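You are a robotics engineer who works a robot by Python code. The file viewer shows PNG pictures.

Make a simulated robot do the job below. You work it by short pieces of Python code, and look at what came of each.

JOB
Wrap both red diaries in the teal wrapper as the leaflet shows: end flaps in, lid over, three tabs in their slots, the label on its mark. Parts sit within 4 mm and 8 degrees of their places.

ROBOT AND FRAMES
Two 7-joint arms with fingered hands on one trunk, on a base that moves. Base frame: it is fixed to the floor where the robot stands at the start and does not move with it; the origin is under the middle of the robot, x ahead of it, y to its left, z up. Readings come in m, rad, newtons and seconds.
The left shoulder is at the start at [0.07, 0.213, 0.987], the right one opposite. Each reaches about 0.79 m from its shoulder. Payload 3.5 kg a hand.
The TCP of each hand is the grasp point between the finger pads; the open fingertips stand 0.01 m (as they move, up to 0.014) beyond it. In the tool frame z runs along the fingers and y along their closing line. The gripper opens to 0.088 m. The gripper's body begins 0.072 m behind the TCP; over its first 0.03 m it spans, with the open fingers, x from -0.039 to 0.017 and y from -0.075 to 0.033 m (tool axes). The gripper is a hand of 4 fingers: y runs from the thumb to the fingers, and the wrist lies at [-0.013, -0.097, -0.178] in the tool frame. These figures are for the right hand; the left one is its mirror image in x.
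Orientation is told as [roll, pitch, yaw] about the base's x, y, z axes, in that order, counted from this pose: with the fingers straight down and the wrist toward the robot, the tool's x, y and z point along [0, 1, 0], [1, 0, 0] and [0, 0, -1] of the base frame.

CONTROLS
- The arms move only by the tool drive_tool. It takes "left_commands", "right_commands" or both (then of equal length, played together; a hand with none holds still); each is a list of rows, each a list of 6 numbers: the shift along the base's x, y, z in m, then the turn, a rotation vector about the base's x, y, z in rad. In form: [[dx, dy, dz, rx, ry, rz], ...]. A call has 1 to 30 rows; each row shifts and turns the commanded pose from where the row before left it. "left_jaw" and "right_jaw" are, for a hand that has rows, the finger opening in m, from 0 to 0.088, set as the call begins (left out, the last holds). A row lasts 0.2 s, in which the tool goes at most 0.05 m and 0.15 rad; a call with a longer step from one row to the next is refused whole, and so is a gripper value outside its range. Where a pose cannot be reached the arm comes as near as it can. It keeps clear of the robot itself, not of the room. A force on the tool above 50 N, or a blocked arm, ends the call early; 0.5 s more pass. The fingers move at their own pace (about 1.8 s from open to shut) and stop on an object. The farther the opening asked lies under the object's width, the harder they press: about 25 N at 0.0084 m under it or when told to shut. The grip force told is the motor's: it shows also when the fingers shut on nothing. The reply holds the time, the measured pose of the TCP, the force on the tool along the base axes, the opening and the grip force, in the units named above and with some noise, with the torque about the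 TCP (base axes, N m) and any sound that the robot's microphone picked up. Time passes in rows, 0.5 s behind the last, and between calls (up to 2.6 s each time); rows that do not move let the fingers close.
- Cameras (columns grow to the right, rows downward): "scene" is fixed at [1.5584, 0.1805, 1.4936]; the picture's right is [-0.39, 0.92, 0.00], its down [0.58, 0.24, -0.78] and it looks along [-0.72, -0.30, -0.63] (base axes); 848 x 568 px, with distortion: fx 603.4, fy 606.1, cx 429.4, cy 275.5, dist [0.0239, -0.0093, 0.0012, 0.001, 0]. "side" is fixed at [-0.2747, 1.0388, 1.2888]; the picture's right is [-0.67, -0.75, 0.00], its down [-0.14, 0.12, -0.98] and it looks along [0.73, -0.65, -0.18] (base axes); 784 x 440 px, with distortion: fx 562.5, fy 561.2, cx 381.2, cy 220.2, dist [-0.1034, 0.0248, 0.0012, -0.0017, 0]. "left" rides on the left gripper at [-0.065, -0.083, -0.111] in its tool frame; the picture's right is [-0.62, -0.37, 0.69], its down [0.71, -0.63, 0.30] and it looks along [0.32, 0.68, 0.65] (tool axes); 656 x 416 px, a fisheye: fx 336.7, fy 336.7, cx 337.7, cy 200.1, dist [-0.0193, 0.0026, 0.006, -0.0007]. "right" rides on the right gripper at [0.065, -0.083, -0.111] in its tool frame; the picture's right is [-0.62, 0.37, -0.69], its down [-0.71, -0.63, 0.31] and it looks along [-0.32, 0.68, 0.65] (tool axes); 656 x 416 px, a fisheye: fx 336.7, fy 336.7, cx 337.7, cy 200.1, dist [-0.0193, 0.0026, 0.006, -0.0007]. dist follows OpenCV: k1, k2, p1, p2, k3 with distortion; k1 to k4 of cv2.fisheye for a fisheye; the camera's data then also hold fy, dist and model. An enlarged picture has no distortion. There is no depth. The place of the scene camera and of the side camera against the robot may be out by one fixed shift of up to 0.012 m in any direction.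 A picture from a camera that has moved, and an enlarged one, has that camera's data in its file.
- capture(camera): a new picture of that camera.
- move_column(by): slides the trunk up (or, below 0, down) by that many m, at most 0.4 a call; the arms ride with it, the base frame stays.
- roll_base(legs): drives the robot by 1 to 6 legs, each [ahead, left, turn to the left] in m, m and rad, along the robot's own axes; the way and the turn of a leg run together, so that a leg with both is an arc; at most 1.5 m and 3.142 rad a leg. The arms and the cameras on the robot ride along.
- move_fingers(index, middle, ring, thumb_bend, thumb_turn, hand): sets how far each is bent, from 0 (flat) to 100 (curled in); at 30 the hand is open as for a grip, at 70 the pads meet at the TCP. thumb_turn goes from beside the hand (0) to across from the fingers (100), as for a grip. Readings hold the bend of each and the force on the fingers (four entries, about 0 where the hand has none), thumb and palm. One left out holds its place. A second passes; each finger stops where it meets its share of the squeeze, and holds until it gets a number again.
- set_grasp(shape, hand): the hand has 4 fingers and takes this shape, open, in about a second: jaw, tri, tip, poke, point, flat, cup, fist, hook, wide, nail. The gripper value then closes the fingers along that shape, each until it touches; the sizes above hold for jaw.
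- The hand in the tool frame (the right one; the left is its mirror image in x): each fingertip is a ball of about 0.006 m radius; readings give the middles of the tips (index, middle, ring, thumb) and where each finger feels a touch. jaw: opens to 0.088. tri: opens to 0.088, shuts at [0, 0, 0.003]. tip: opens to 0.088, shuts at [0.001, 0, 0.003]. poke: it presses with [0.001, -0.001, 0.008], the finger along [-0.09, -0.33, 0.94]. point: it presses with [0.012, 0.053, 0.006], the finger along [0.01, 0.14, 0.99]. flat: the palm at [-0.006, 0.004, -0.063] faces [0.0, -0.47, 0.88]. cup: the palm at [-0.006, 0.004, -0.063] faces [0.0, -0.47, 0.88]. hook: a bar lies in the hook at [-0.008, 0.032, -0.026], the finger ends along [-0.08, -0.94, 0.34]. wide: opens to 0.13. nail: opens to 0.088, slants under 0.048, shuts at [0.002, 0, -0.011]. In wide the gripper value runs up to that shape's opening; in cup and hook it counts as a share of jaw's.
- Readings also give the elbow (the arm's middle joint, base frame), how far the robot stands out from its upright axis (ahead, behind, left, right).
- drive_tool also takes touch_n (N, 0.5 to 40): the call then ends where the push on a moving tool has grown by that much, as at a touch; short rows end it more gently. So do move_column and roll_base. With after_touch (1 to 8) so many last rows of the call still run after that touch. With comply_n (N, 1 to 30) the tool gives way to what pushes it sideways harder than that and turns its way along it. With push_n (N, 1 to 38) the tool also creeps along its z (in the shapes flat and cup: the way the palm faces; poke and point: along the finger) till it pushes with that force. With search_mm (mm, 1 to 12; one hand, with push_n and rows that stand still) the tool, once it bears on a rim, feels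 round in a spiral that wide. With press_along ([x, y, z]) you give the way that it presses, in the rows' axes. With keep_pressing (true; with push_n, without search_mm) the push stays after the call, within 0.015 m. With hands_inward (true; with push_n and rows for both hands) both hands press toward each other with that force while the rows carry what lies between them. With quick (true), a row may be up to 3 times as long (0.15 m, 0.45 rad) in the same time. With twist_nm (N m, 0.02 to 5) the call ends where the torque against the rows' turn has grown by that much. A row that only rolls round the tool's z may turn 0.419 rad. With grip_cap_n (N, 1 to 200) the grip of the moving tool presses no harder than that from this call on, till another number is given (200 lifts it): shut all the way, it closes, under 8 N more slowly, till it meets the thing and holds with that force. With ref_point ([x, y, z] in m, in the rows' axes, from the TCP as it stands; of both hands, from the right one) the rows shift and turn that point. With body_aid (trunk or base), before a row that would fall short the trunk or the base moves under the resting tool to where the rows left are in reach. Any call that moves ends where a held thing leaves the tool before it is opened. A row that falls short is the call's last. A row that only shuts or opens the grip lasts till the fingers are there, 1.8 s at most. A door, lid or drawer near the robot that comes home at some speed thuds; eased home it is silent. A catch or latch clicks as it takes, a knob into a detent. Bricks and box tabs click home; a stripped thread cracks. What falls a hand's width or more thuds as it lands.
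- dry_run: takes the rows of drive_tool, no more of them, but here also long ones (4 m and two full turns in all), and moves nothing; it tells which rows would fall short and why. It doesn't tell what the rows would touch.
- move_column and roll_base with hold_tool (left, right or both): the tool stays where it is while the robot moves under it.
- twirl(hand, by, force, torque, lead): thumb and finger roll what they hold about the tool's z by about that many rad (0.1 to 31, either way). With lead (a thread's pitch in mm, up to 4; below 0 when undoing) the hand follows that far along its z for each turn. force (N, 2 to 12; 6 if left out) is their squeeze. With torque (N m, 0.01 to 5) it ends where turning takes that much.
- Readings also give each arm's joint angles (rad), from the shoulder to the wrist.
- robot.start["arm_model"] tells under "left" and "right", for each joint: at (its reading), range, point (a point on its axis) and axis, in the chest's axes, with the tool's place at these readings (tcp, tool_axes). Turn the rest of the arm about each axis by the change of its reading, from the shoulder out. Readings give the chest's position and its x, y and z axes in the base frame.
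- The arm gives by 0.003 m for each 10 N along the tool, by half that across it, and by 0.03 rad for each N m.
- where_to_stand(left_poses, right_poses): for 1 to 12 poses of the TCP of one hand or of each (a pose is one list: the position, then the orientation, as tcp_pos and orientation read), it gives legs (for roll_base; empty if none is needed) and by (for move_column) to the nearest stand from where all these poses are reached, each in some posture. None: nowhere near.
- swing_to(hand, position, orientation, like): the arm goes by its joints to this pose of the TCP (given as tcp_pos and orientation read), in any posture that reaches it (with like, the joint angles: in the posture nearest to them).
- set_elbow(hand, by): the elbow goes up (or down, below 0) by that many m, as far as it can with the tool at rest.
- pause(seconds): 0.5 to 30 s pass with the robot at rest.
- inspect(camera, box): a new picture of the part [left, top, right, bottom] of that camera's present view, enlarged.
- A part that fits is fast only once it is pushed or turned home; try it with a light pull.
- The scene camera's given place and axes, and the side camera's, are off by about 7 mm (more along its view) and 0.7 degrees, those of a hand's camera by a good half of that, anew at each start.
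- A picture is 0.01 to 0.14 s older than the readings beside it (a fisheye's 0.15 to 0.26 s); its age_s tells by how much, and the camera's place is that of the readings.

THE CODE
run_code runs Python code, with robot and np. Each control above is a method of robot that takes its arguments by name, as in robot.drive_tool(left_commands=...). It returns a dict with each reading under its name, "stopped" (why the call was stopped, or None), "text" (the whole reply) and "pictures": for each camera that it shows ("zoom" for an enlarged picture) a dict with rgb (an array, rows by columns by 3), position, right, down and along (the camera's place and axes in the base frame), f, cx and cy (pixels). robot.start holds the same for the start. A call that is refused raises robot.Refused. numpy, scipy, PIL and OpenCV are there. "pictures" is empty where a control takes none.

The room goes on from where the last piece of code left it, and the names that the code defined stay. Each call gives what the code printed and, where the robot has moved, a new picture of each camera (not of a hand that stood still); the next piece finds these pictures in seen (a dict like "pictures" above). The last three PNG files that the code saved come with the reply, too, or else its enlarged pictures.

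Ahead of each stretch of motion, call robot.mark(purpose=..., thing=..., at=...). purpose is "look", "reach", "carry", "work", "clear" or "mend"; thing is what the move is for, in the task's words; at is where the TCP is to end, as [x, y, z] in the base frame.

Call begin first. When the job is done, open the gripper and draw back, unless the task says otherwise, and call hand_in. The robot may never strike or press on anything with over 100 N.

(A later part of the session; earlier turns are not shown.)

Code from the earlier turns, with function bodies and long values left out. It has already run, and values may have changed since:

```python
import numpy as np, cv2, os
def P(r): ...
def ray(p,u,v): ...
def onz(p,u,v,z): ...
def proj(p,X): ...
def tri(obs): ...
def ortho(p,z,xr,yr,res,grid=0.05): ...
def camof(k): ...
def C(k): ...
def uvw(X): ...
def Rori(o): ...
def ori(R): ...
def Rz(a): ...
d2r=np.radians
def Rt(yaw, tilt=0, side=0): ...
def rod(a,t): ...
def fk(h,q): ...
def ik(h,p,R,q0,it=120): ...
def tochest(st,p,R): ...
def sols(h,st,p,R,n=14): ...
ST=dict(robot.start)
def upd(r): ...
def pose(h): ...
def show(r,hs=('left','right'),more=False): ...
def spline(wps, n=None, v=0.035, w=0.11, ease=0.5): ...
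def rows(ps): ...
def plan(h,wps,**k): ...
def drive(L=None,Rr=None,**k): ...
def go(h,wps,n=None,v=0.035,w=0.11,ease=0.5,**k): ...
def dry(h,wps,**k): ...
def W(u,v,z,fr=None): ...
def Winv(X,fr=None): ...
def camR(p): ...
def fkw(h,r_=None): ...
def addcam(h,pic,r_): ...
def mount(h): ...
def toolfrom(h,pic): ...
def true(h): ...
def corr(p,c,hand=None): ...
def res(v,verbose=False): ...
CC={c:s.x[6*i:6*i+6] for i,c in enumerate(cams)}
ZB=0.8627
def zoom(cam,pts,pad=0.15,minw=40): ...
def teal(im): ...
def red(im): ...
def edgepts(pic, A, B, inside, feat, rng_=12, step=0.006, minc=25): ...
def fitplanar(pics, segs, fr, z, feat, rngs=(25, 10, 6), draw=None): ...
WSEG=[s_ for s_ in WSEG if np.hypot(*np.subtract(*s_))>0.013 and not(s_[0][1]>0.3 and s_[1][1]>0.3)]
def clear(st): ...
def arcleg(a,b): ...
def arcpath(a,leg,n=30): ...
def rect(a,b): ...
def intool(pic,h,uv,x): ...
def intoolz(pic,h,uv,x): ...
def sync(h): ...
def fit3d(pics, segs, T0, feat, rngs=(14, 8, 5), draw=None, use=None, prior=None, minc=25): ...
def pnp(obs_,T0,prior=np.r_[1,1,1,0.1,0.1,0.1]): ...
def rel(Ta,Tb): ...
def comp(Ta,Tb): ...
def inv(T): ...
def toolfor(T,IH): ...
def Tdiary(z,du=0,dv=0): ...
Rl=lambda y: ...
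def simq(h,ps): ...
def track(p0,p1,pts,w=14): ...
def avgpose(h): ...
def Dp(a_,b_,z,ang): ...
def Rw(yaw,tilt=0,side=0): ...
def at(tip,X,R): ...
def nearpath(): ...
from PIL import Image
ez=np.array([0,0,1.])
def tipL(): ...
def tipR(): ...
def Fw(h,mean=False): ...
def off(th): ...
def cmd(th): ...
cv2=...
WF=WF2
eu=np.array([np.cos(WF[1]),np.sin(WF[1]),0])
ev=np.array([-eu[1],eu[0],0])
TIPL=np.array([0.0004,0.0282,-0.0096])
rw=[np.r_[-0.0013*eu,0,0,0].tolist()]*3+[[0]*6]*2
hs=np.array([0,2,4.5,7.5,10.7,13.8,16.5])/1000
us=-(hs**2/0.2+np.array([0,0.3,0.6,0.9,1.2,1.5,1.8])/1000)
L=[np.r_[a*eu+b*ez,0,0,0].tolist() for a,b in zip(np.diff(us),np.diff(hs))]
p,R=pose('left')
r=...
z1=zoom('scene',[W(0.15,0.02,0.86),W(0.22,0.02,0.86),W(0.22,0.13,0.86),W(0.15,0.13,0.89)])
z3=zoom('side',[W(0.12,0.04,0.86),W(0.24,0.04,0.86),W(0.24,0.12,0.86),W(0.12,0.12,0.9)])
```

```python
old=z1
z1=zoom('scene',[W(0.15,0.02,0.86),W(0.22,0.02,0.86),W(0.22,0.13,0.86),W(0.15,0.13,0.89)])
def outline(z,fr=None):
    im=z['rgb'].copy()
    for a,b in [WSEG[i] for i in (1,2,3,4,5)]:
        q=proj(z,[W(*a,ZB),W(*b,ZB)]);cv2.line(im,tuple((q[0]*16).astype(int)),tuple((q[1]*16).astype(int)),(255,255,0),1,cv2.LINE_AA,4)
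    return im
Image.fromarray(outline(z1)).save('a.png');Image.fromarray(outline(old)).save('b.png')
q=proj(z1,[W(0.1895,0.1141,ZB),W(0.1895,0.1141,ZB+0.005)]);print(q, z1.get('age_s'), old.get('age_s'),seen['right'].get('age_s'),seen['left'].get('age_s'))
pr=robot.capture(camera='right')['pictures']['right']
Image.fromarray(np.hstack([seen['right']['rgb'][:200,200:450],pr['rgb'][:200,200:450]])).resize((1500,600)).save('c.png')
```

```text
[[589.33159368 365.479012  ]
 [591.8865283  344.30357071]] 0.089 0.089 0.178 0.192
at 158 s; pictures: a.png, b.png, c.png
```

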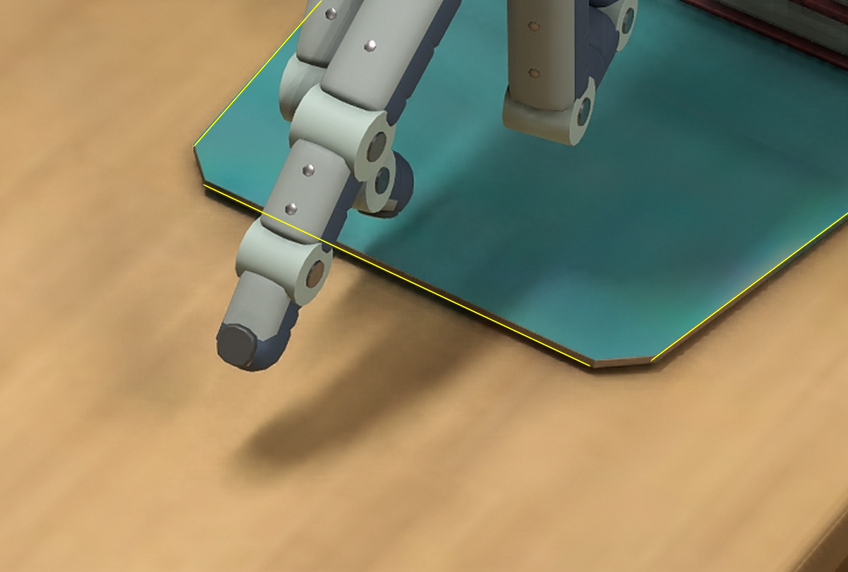

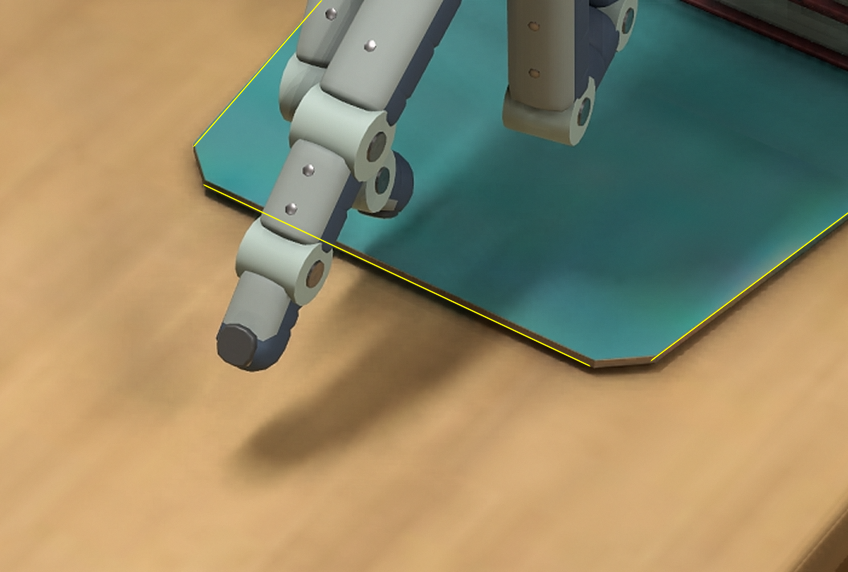

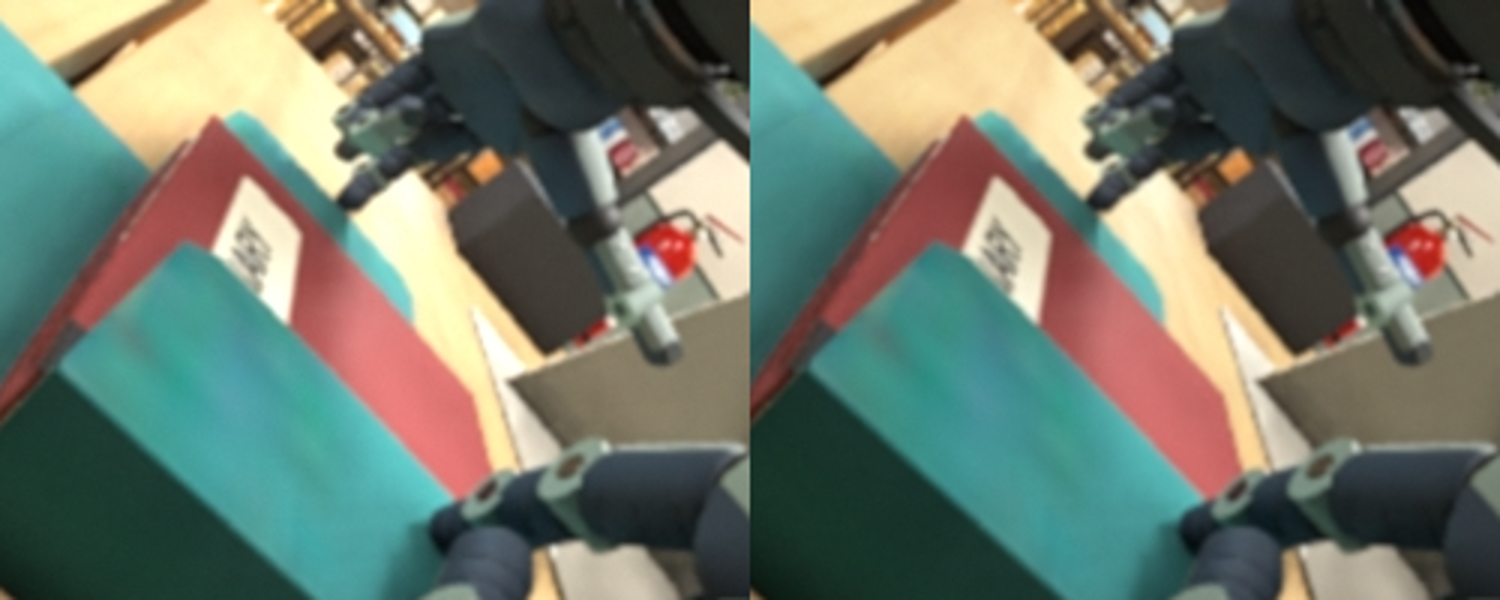

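```python
def grid(z,us,vs,zz=0.861,col=(255,255,0)):
    im=z['rgb'].copy()
    for v in vs:
        q=proj(z,[W(us[0],v,zz),W(us[-1],v,zz)]);cv2.line(im,tuple((q[0]*16).astype(int)),tuple((q[1]*16).astype(int)),col,1,cv2.LINE_AA,4)
        cv2.putText(im,'%.3f'%v,tuple(q[1].astype(int)),0,0.4,(0,0,255),1)
    return im
z1=zoom('scene',[W(0.13,0.14,0.86),W(0.22,0.14,0.86),W(0.22,0.2,0.86),W(0.13,0.2,0.86)])
Image.fromarray(grid(z1,(0.17,0.21),(0.15,0.16,0.17,0.18,0.19))).save('a.png')
from scipy.ndimage import map_coordinates
for u in (0.12,0.16,0.2):
    vs=np.arange(0.15,0.19,0.001);q=proj(z1,[W(u,v,0.861) for v in vs]);print(u,[int(x) for x in map_coordinates(z1['rgb'][...,0].astype(float),q[:,::-1].T,order=1)])
z2=zoom('side',[W(-0.05,0.14,0.82),W(0.3,0.14,0.86),W(0.3,0.2,0.86),W(-0.05,0.2,0.86)])
Image.fromarray(grid(z2,(0.13,0.25),(0.15,0.16,0.17,0.18,0.19))).save('b.png')
z3=corr(robot.capture(camera='left')['pictures']['left'],CC['left'])
z3=zoom('left',[W(0.13,0.14,0.86),W(0.22,0.14,0.86),W(0.22,0.2,0.86),W(0.13,0.2,0.86)])
Image.fromarray(grid(z3,(0.15,0.19),(0.15,0.16,0.17,0.18,0.19))).save('c.png')
for u in (0.14,0.16):
    vs=np.arange(0.15,0.19,0.001);q=proj(z3,[W(u,v,0.861) for v in vs]);print(u,[int(x) for x in map_coordinates(z3['rgb'][...,0].astype(float),q[:,::-1].T,order=1)])
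print(tipR(),tipL())
```

```text
0.12 [196, 198, 198, 200, 199, 198, 197, 196, 198, 199, 200, 200, 201, 200, 191, 174, 135, 98, 76, 76, 77, 76, 47, 42, 40, 34, 32, 30, 180, 204, 208, 207, 209, 208, 205, 202, 200, 197, 199, 202, 205]
0.16 [214, 210, 210, 210, 210, 209, 207, 207, 207, 207, 207, 208, 208, 207, 208, 198, 183, 148, 117, 91, 86, 84, 83, 64, 51, 48, 43, 38, 34, 182, 210, 215, 215, 216, 214, 213, 211, 210, 210, 210, 211]
0.2 [210, 209, 207, 206, 204, 201, 203, 207, 207, 208, 208, 208, 207, 207, 207, 209, 201, 187, 156, 132, 101, 99, 97, 99, 90, 73, 68, 62, 57, 56, 165, 206, 215, 214, 215, 214, 215, 216, 215, 214, 213]
0.14 [200, 201, 199, 200, 199, 199, 197, 199, 199, 198, 196, 195, 166, 54, 59, 61, 61, 67, 68, 70, 78, 101, 129, 127, 155, 188, 193, 200, 207, 205, 205, 205, 204, 201, 199, 198, 196, 198, 201, 203, 205]
0.16 [199, 199, 200, 200, 198, 197, 199, 199, 199, 199, 199, 198, 196, 68, 67, 73, 73, 80, 84, 87, 89, 111, 125, 143, 150, 175, 198, 197, 205, 207, 205, 206, 206, 205, 204, 204, 202, 202, 204, 205, 206]
[-0.0326  0.0529  0.8916] [0.1915 0.0682 0.8803]
at 158 s; pictures: a.png, b.png, c.png
```

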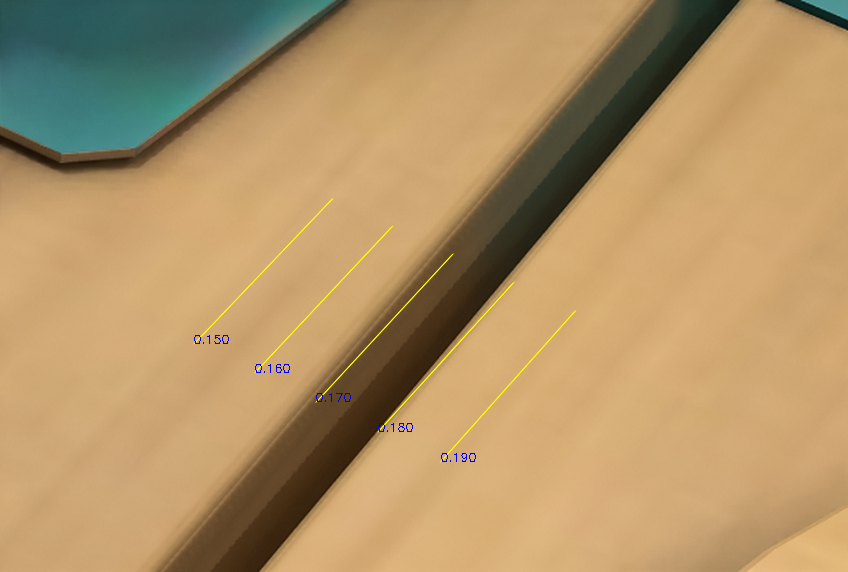

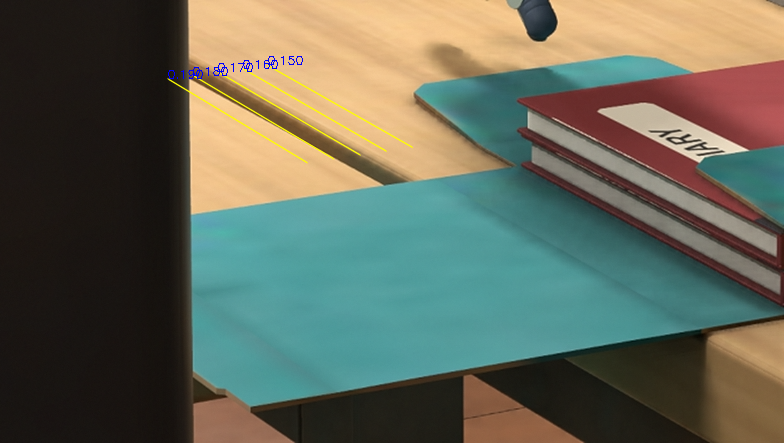

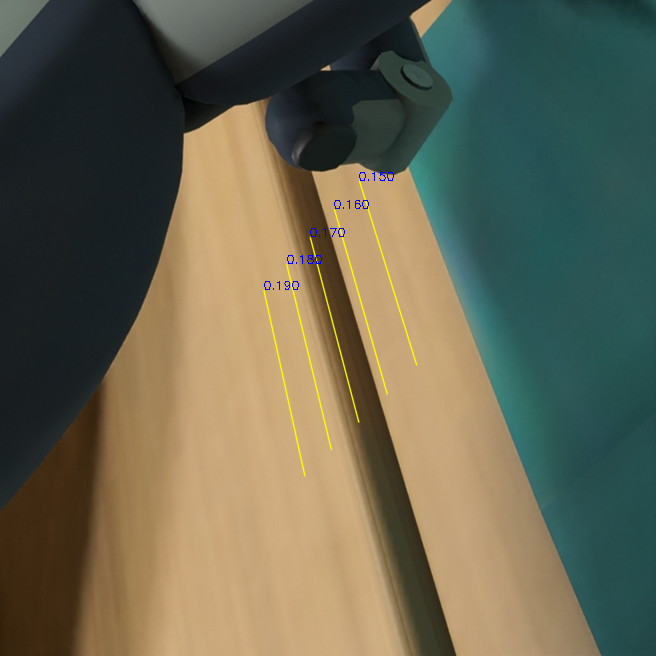

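```python
TIPL=np.array([0.001,0.0356,-0.009])
piv=np.array([-0.0326,0.0529]);b0=np.array([0.170,0.0125])
def rot2(a):return np.array([[np.cos(a),-np.sin(a)],[np.sin(a),np.cos(a)]])
arc=[piv+rot2(d2r(a))@(b0-piv) for a in 19.7*np.array([0,0.04,0.12,0.24,0.38,0.52,0.66,0.79,0.9,0.97,1])]
p,R=avgpose('left');ST['left_tcp_pos']=p.tolist()
robot.mark(purpose='mend',thing='teal wrapper, to bring the far flap over the gap',at=at(TIPL,W(*arc[-1],0.8665),Rw(0,0))[0].tolist())
L=plan('left',[at(TIPL,W(0.176,0.025,0.879),Rw(0,-1)),at(TIPL,W(*b0,0.874),Rw(0,0)),at(TIPL,W(*b0,0.8675),Rw(0,0))],n=8)
print(robot.dry_run(left_commands=L)['text'])
r=drive(L=L,Rr=[[0]*6]*6+[[0,0,0.0009,0,0,0]]*2)
show(r);print(tipL(),tipR(),ST['left_fingertips'])
```

```text
every row is in reach
left fingertips at the last pose, as now bent (base frame): [[0.805, -0.059, 0.869], [0.86, -0.066, 0.876], [0.771, -0.03, 0.906], [0.709, -0.125, 0.923]]
t 160.0 stopped: None
left p [0.77, -0.0505, 0.86] o [0.3, 0.1, -15.1] F [0.7, -0.3, -0.7] w 0.1133 g 0.1 ff [0.1, 0.0, 0.0, 0.1, 0.1, 0.0]
right p [0.5734, 0.0414, 0.8727] o [0.2, -22.3, -27.2] F [1.5, -0.4, 4.4] w 0.0806 g 0.0 ff [4.6, 0.0, 0.0, 0.0, 0.0, 0.0]
  >> right_touch: [[0.0115, 0.051, 0.003], -, -, -]
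  >> left joints allow a turn about the tool's z of: [5.061, -2.967]
  >> right joints allow a turn about the tool's z of: [1.745, -1.571]
[0.1662 0.013  0.8692] [-0.0314  0.0518  0.8928] [[0.0018, 0.0337, -0.0094], [0.0089, 0.0883, -0.0163], [0.0194, -0.0056, -0.046], [-0.0885, -0.0421, -0.0636]]
at 160 s; pictures: scene, right, left, side
```

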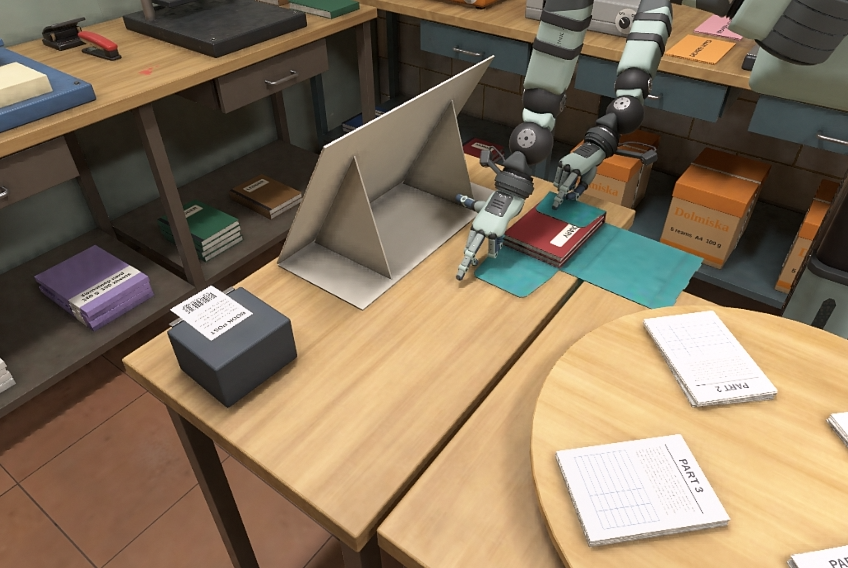

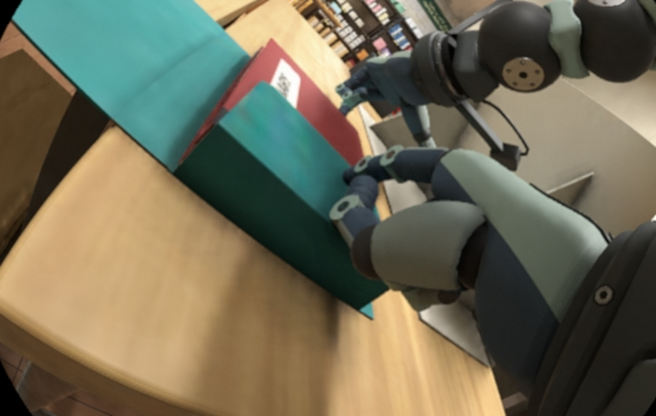

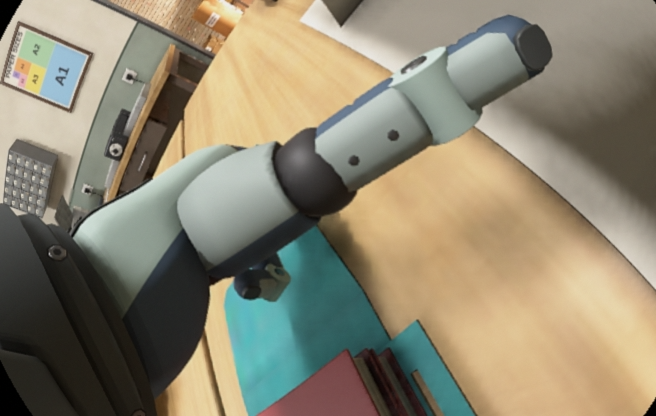

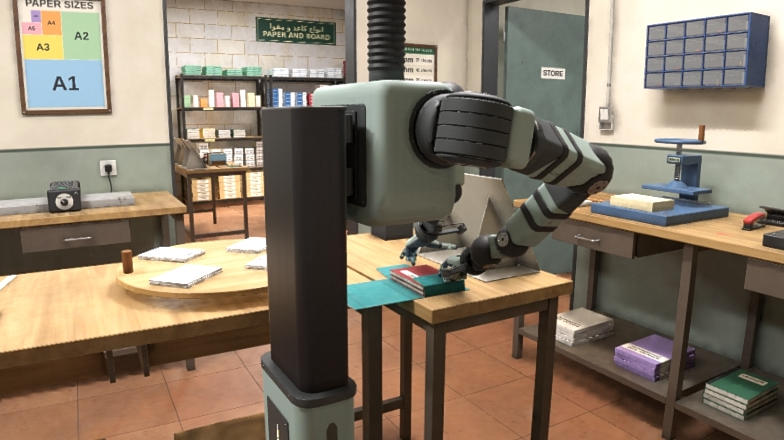

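```python
b0=np.array([0.1662,0.013])
arc=[piv+rot2(d2r(a))@(b0-piv) for a in 19.5*np.array([0,0.03,0.08,0.16,0.26,0.37,0.48,0.59,0.70,0.80,0.89,0.96,1])]
L=[[0,0,-0.002,0,0,0],[0]*6]+[np.r_[d[0]*eu+d[1]*ev,0,0,0].tolist() for d in np.diff(arc,axis=0)]
r=drive(L=L,push_n=2)
show(r);print(tipL(),tipR(),Fw('left'),Fw('right'),ST['left_fingertips'])
z1=zoom('scene',[W(-0.15,-0.01,0.86),W(0.22,0.0,0.86),W(0.22,0.2,0.86),W(-0.15,0.33,0.86)])
Image.fromarray(z1['rgb']).save('a.png')
```

```text
t 163.2 stopped: None
left p [0.7906, 0.0151, 0.8577] o [0.3, 0.1, -15.2] F [0.5, -1.9, 1.9] w 0.1126 g 1.5 ff [3.2, 0.1, 0.0, 0.0, 0.0, 0.0]
right p [0.5742, 0.0441, 0.8713] o [0.2, -22.3, -26.9] F [0.2, 1.5, 5.7] w 0.0806 g 0.1 ff [5.1, 0.0, 0.0, 0.1, 0.0, 0.0]
  >> left_touch: [[0.0, 0.0327, -0.0034], -, -, -]
  >> right_touch: [[0.0121, 0.0501, 0.004], -, -, -]
  >> left joints allow a turn about the tool's z of: [0.698, -2.793]
[0.1682 0.0809 0.8657] [-0.0329  0.0551  0.8926] [ 0.97 -1.71  1.9 ] [-0.19  1.5   5.7 ] [[-0.0001, 0.0336, -0.0081], [0.0089, 0.0883, -0.0163], [0.0194, -0.0056, -0.046], [-0.0885, -0.0421, -0.0636]]
at 163 s; pictures: scene, left, side, a.png
```

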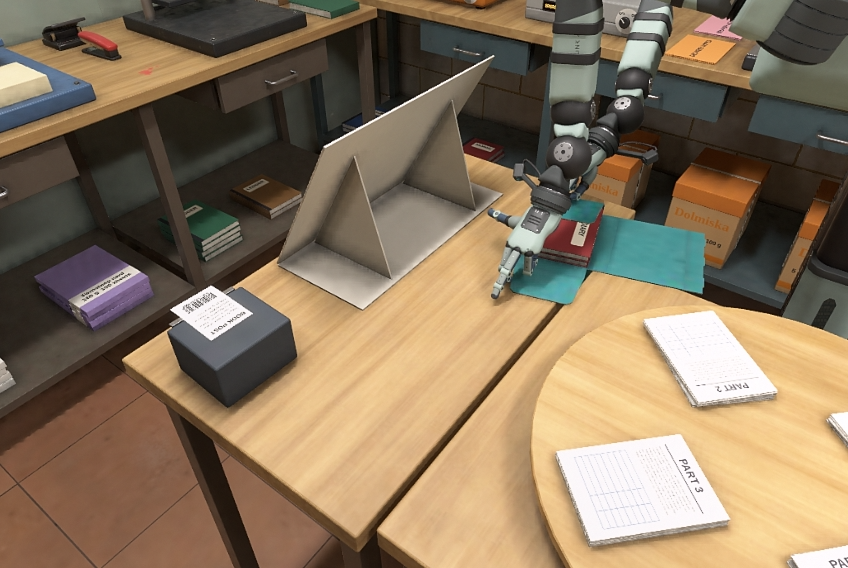

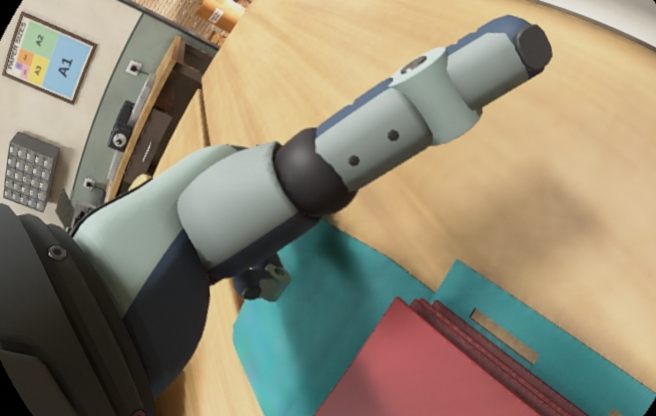

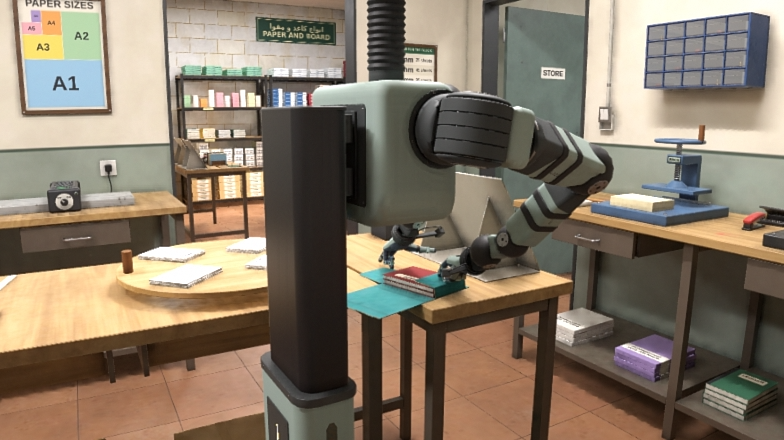

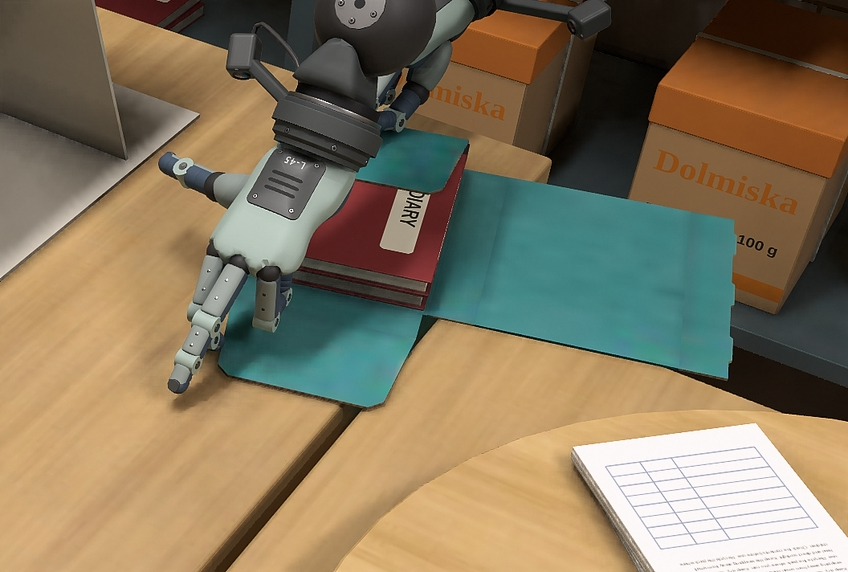

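```python
GF=WF;gu,gv=eu.copy(),ev.copy()
a=d2r(18.3);o=piv+np.array([0,0.002])-rot2(a)@piv;g=(W(*o,0)[:2],WF[1]+a)
pics=[zoom('scene',[W(0.08,0.02,0.86,g),W(0.2,0.0,0.86,g),W(0.2,0.14,0.86,g),W(0.08,0.14,0.86,g)]),zoom('scene',[W(-0.09,0.13,0.86,g),W(0.09,0.13,0.86,g),W(0.09,0.32,0.86,g),W(-0.09,0.32,0.86,g)])]
WF=fitplanar(pics,[WSEG[i] for i in (3,4,5,6,7)],g,ZB,teal,rngs=(25,12,8,5),draw='a.png')
eu=np.array([np.cos(WF[1]),np.sin(WF[1]),0]);ev=np.array([-eu[1],eu[0],0])
print(np.degrees(WF[1]-GF[1]),[Winv(W(0.1895,v,0),GF) for v in (0.03,0.09,0.1,0.114)],tipR())
```

```text
fit [ 0.6538 -0.0158] 1.97 n 96 med 0.2 per edge {0: (13, 0.4), 1: (17, -0.1), 2: (8, 0.3), 3: (29, -0.2), 4: (29, -0.1)}
16.89856978237838 [array([0.184 , 0.0998, 0.    ]), array([0.1666, 0.1572, 0.    ]), array([0.1637, 0.1668, 0.    ]), array([0.1596, 0.1802, 0.    ])] [-0.0311  0.0503  0.8926]
at 163 s; pictures: a.png
```

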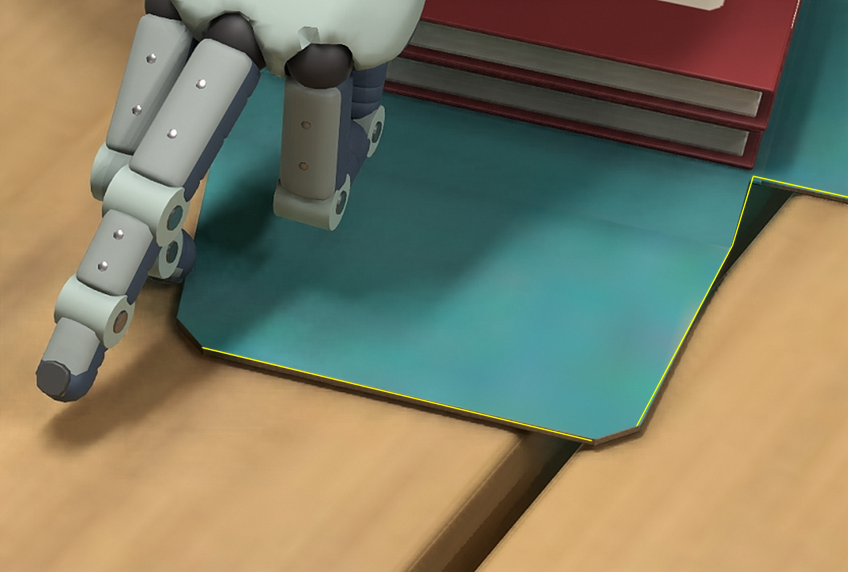

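```python
TIPL=np.array([0.0008,0.0336,-0.009])
p,R=avgpose('left');ST['left_tcp_pos']=p.tolist()
t0=Winv(p+R@TIPL,GF);print(t0)
wps=[at(TIPL,W(t0[0]+0.001,t0[1]-0.001,0.875,GF),Rw(-16.9,0)),at(TIPL,W(0.174,0.13,0.881,GF),Rw(-11,1)),at(TIPL,W(0.1745,0.172,0.874,GF),Rw(-7,2)),at(TIPL,W(0.1745,0.172,0.866,GF),Rw(-7,2))]
robot.mark(purpose='reach',thing='far end flap of the wrapper',at=wps[-1][0].tolist())
L=plan('left',wps,n=11)
r=drive(L=L,Rr=[[0,0,-0.0012,0,0,0]])
def tipLG():
    p,R=avgpose('left');return Winv(p+R@np.array(ST['left_fingertips'][0]),GF)
show(r);print(tipLG(),Fw('left'),Fw('right'),ST['left_fingertips'])
z1=zoom('scene',[W(0.15,0.15,0.86,GF),W(0.19,0.15,0.86,GF),W(0.19,0.195,0.86,GF),W(0.15,0.195,0.88,GF)])
Image.fromarray(z1['rgb']).save('a.png')
z3=zoom('side',[W(0.15,0.15,0.86,GF),W(0.19,0.15,0.86,GF),W(0.19,0.195,0.86,GF),W(0.15,0.195,0.88,GF)])
Image.fromarray(z3['rgb']).save('b.png')
```

```text
[0.1682 0.0818 0.8666]
t 165.9 stopped: None
left p [0.8192, 0.0954, 0.855] o [-0.1, -1.9, -4.8] F [-0.1, 0.2, -0.4] w 0.1133 g 0.1 ff [0.0, 0.0, 0.0, 0.0, 0.0, 0.0]
right p [0.5734, 0.0437, 0.8722] o [0.3, -22.6, -26.9] F [0.2, 2.0, 7.4] w 0.0 g 0.0 ff [6.2, 0.1, 0.0, 0.0, 0.7, 0.0]
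  >> right_touch: [[0.0118, 0.0513, 0.0026], -, -, [0.0149, 0.0042, -0.0167]]
  >> left joints allow a turn about the tool's z of: [0.698, -2.618]
  >> right joints allow a turn about the tool's z of: [1.745, -1.571]
[0.1744 0.1724 0.8652] [-0.09  0.2  -0.4 ] [0.27 1.99 7.4 ] [[0.001, 0.0337, -0.0089], [0.0089, 0.0883, -0.0163], [0.0194, -0.0056, -0.046], [-0.0885, -0.0421, -0.0636]]
at 166 s; pictures: scene, right, left, side, a.png, b.png
```

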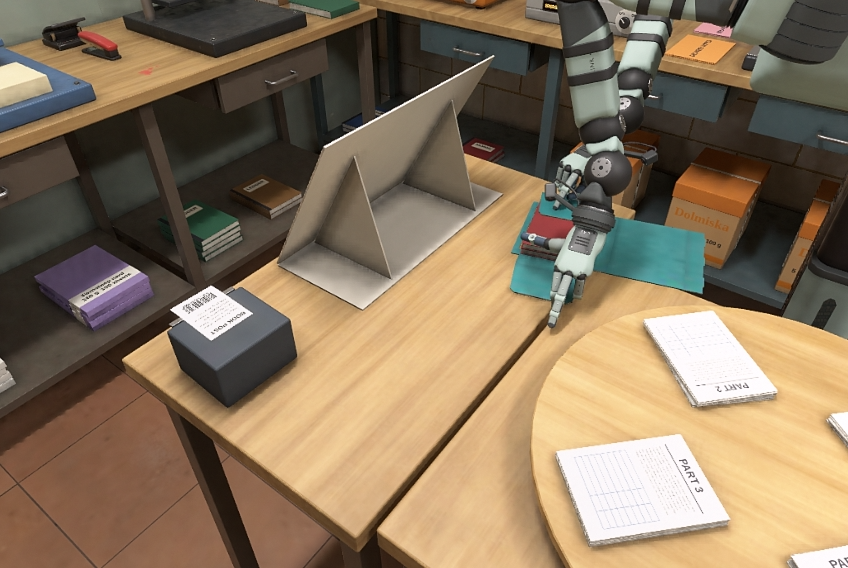

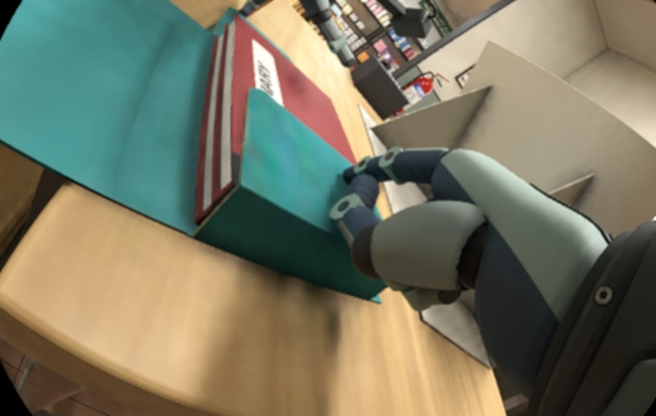

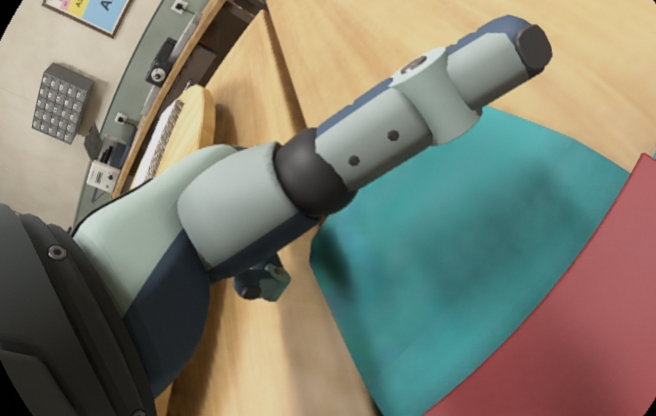

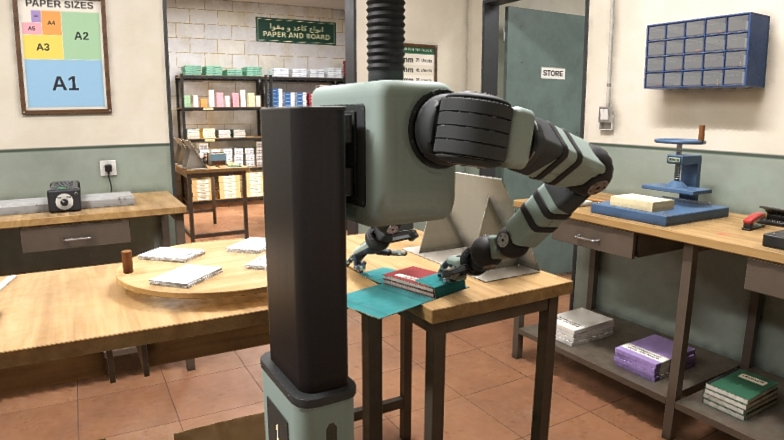

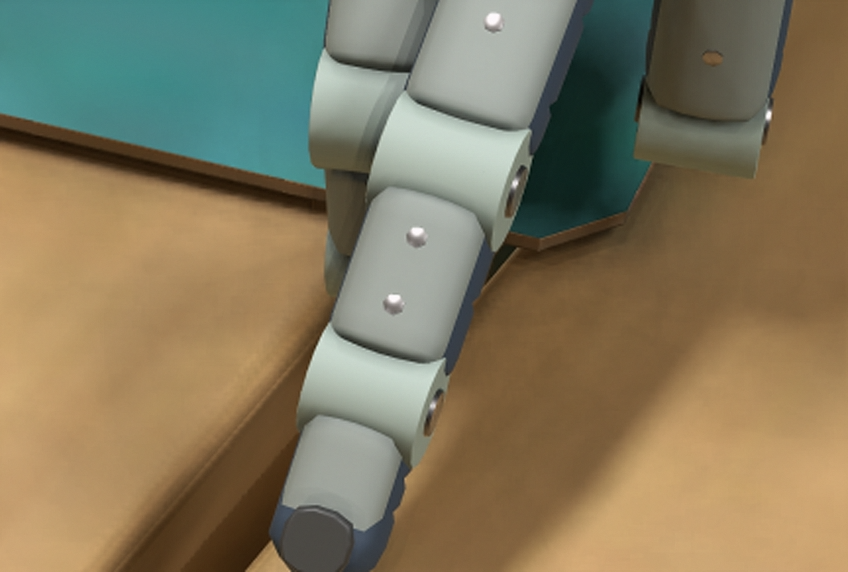

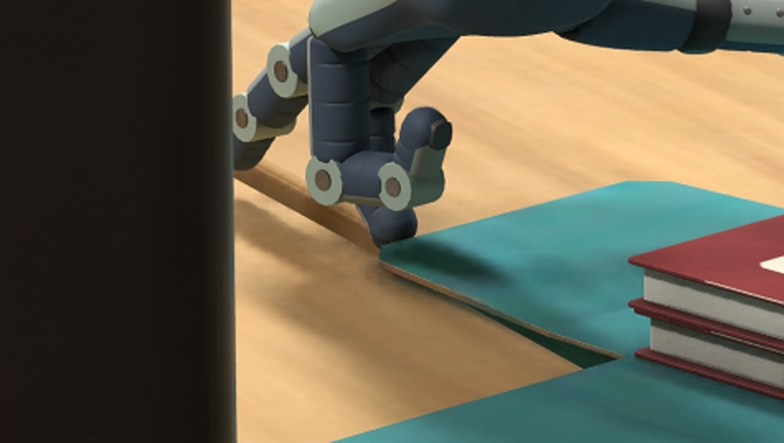

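```python
L=[[0,0,-0.001,0,0,0],[0]*6,[0]*6]+[np.r_[-0.0018*gu,0,0,0].tolist()]*5+[[0]*6]*2
r=drive(L=L,push_n=1.2)
show(r);print(tipLG(),tipL(),Fw('left',1),Fw('right',1),ST['left_fingertips'])
z3=zoom('side',[W(0.15,0.15,0.86,GF),W(0.19,0.15,0.86,GF),W(0.19,0.195,0.86,GF),W(0.15,0.195,0.88,GF)])
Image.fromarray(z3['rgb']).save('b.png')
```

```text
t 168.2 stopped: None
left p [0.812, 0.0975, 0.8525] o [-0.2, -1.9, -4.9] F [3.2, -2.3, 1.5] w 0.1145 g 2.0 ff [4.1, 0.1, 0.1, 0.0, 0.0, 0.0]
right p [0.5737, 0.0434, 0.8723] o [0.3, -22.4, -26.9] F [0.6, 1.8, 7.9] w 0.0 g 0.0 ff [6.2, 0.0, 0.1, 0.1, 1.1, 0.1]
  >> left_mean force: [2.29, -1.34, 1.07]
  >> left_touch: [[0.0024, 0.0353, -0.0078], -, -, -]
  >> right_mean force: [-0.97, 2.23, 7.27]
  >> right_touch: [[0.0125, 0.0516, 0.0031], -, -, [0.0137, 0.0043, -0.0159]]
  >> left joints allow a turn about the tool's z of: [1.92, -2.618]
[0.1705 0.172  0.8616] [0.1976 0.103  0.8616] [ 2.24 -1.42  1.07] [-0.89  2.26  7.27] [[-0.0002, 0.0364, -0.0089], [0.0089, 0.0883, -0.0163], [0.0194, -0.0056, -0.046], [-0.0885, -0.0421, -0.0636]]
at 168 s; pictures: scene, left, side, b.png
```

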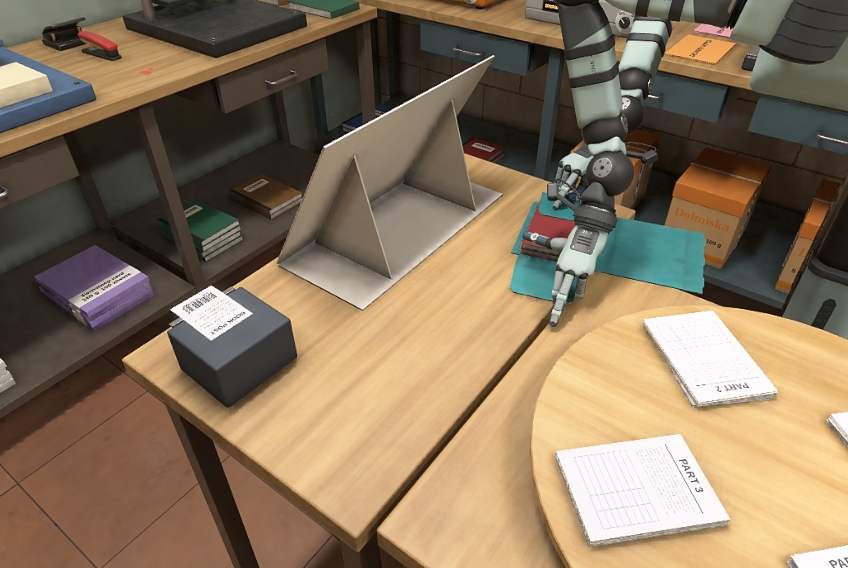

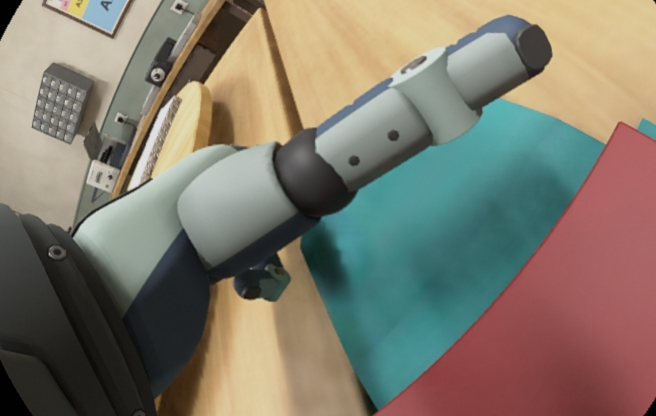

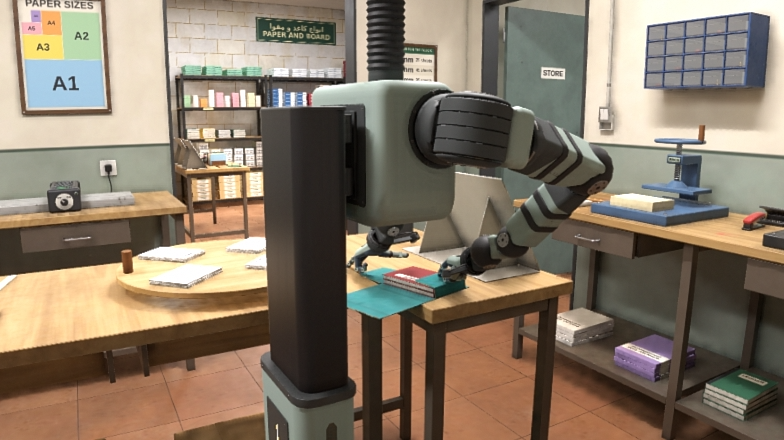

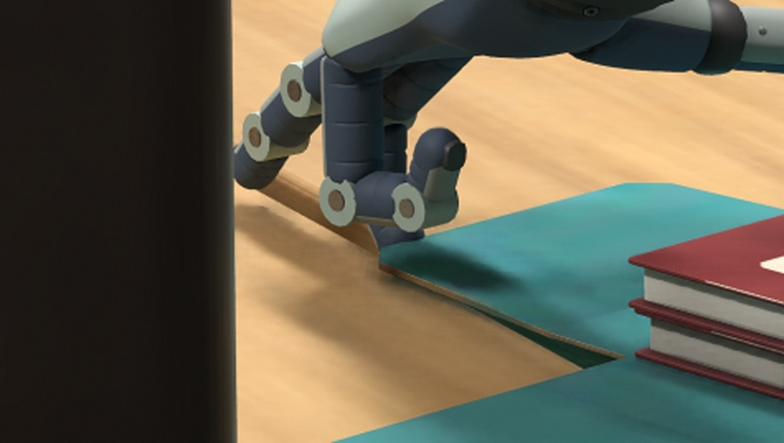

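```python
H1=np.array([0.088,0.862])
ths=np.array([0,1.5,4,8,13,19,26,33,40,47,54,60.])
E=[H1+(0.1015-0.00021*t-0.001*min(1,t/6))*np.array([np.cos(d2r(t)),np.sin(d2r(t))]) for t in ths]
L=[np.r_[-0.0016*gu+0.0004*ez,0,0,0].tolist()]*2+[np.r_[d[0]*eu+d[1]*ez,0,0,0].tolist() for d in np.diff(E,axis=0)]
print(robot.dry_run(left_commands=L)['text'])
p,R=pose('left');robot.mark(purpose='work',thing='far end flap of the wrapper',at=(p+np.sum(L,0)[:3]).tolist())
r=drive(L=L)
show(r,more=True);print(tipL(),Fw('left'),Fw('right'))
z1=zoom('scene',[W(0.05,0.0,0.86),W(0.21,0.0,0.86),W(0.21,0.15,0.86),W(0.1,0.12,0.98)])
Image.fromarray(z1['rgb']).save('a.png')
z3=zoom('side',[W(0.05,0.0,0.86),W(0.21,0.0,0.86),W(0.21,0.15,0.86),W(0.05,0.12,0.98)])
Image.fromarray(z3['rgb']).save('c.png')
```

```text
every row is in reach
left fingertips at the last pose, as now bent (base frame): [[0.787, 0.093, 0.938], [0.84, 0.098, 0.947], [0.745, 0.117, 0.973], [0.7, 0.013, 0.989]]
t 171.3 stopped: None
left p [0.7502, 0.0981, 0.9281] o [-0.1, -2.1, -4.8] F [0.9, 0.4, 0.8] w 0.1181 g 0.4 ff [1.2, 0.0, 0.0, 0.1, 0.0, 0.0]
   q [2.028, -0.03, 0.012, 2.464, 0.693, 0.244, 1.974] el [0.5797, 0.0428, 1.3663] 
   tips [[0.0005, 0.0427, -0.0095], [0.0087, 0.089, -0.0173], [0.0194, -0.0056, -0.046], [-0.0885, -0.0421, -0.0636]] [41.0, 0.0, 95.0, 11.0, 11.0]
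right p [0.5731, 0.0445, 0.8715] o [0.4, -22.5, -26.9] F [-0.8, 1.3, 6.3] w 0.0 g 0.1 ff [4.9, 0.0, 0.0, 0.0, 1.6, 0.1]
   q [1.398, -0.044, 0.771, 1.642, -0.293, 0.414, -1.59] el [0.2027, 0.1176, 1.1922] 
   tips [[0.0129, 0.052, 0.0], [-0.0077, -0.0055, -0.0484], [-0.0213, -0.0083, -0.0523], [0.0149, 0.0255, -0.0226]] [28.0, 100.0, 100.0, 99.0, 87.0]
  >> left_touch: [[0.0001, 0.0381, -0.009], -, -, -]
  >> right_touch: [[0.0124, 0.052, 0.0024], -, -, [0.0142, 0.0051, -0.0165]]
  >> left joints allow a turn about the tool's z of: [0.175, -2.269]
base [0.4566, 0.4274, -1.783] chest [0.4561, 0.4243, 1.2619] [0.418, 0.265, 0.453, 0.276]
[0.1415 0.1052 0.9392] [0.91 0.37 0.8 ] [-0.75  1.33  6.3 ]
at 171 s; pictures: scene, left, side, a.png, c.png
```

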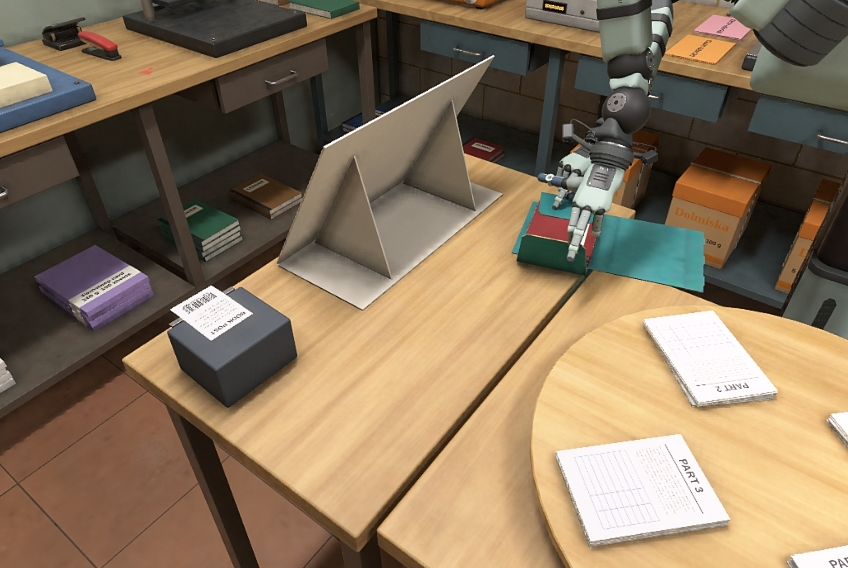

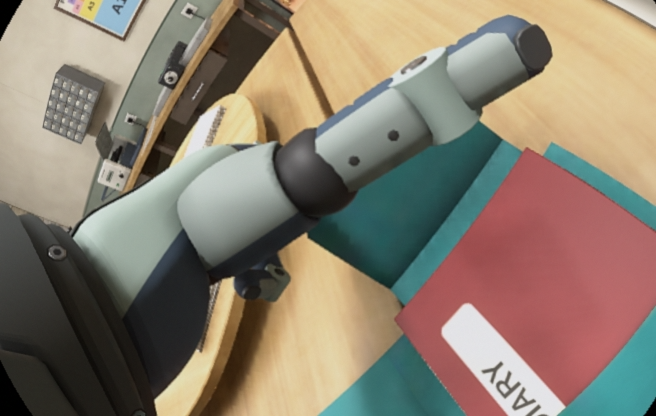

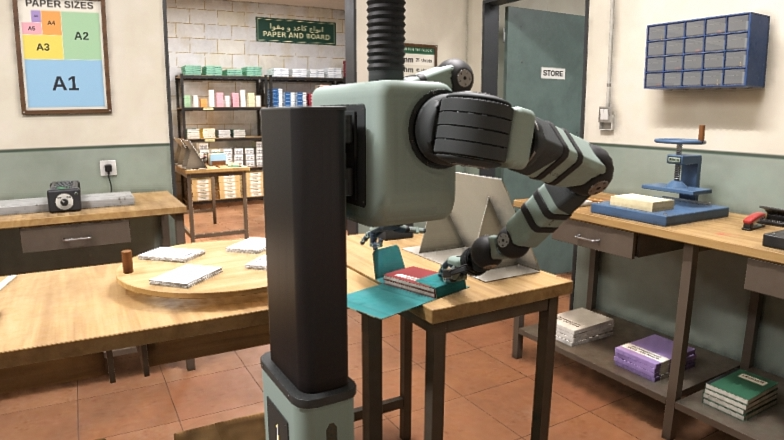

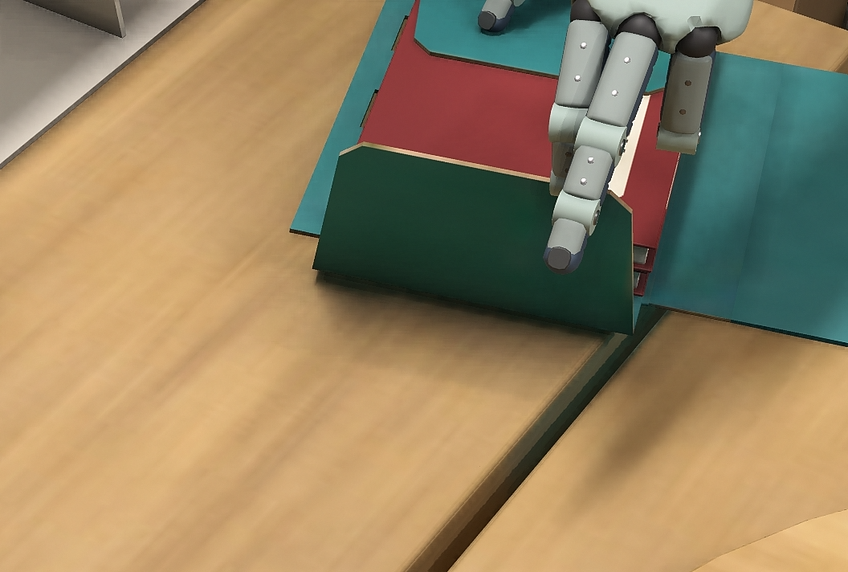

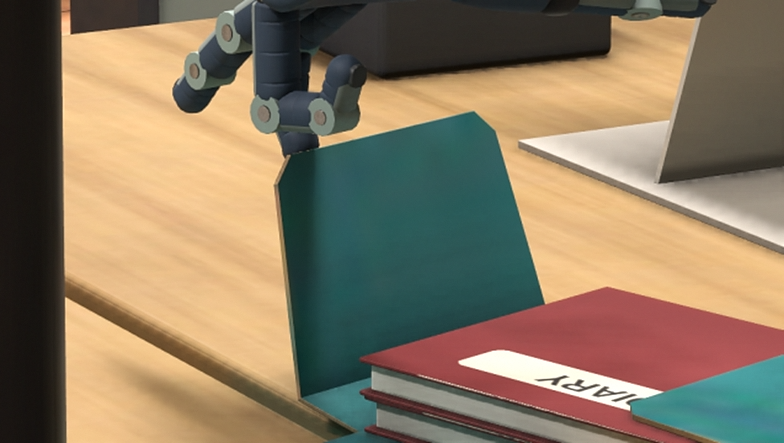

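```python
e2=lambda a:np.array([np.cos(d2r(a)),np.sin(d2r(a))])
def ballf(t1,ph,lc):return H1+0.0263*e2(t1)+lc*e2(ph)+0.0068*e2(ph-90)
TIPL=np.array([0.0005,0.0427,-0.0095])
st=[(10,76,0.068,-7),(10,80,0.058,-5),(20,90,0.055,0),(35,105,0.054,8),(52,122,0.054,22)]
print([ballf(*s[:3]).round(4) for s in st])
p,R=avgpose('left');ST['left_tcp_pos']=p.tolist()
wps=[at(TIPL,W(ballf(*s[:3])[0],0.105,ballf(*s[:3])[1]),Rw(s[3],2)) for s in st]
L=plan('left',wps,n=10,v=0.012)
print(robot.dry_run(left_commands=L)['text'])
st2=[(70,140,0.054,45),(86,156,0.054,68),(90,170,0.054,84),(90,179,0.054,90)]
wps2=[at(TIPL,W(ballf(*s[:3])[0],0.105,ballf(*s[:3])[1]),Rw(s[3],2)) for s in st2]
d=robot.dry_run(left_commands=plan('left',wps+wps2,n=24));print(d['text'])
```

```text
[array([0.1369, 0.9309]), array([0.1307, 0.9225]), array([0.1195, 0.926 ]), array([0.1021, 0.931 ]), array([0.0813, 0.9321])]
every row is in reach
left fingertips at the last pose, as now bent (base frame): [[0.733, 0.09, 0.932], [0.772, 0.118, 0.941], [0.68, 0.089, 0.966], [0.69, -0.025, 0.982]]
every row is in reach
left fingertips at the last pose, as now bent (base frame): [[0.686, 0.088, 0.896], [0.676, 0.135, 0.904], [0.668, 0.039, 0.93], [0.777, 0.006, 0.946]]
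at 171 s; pictures: scene, side
```

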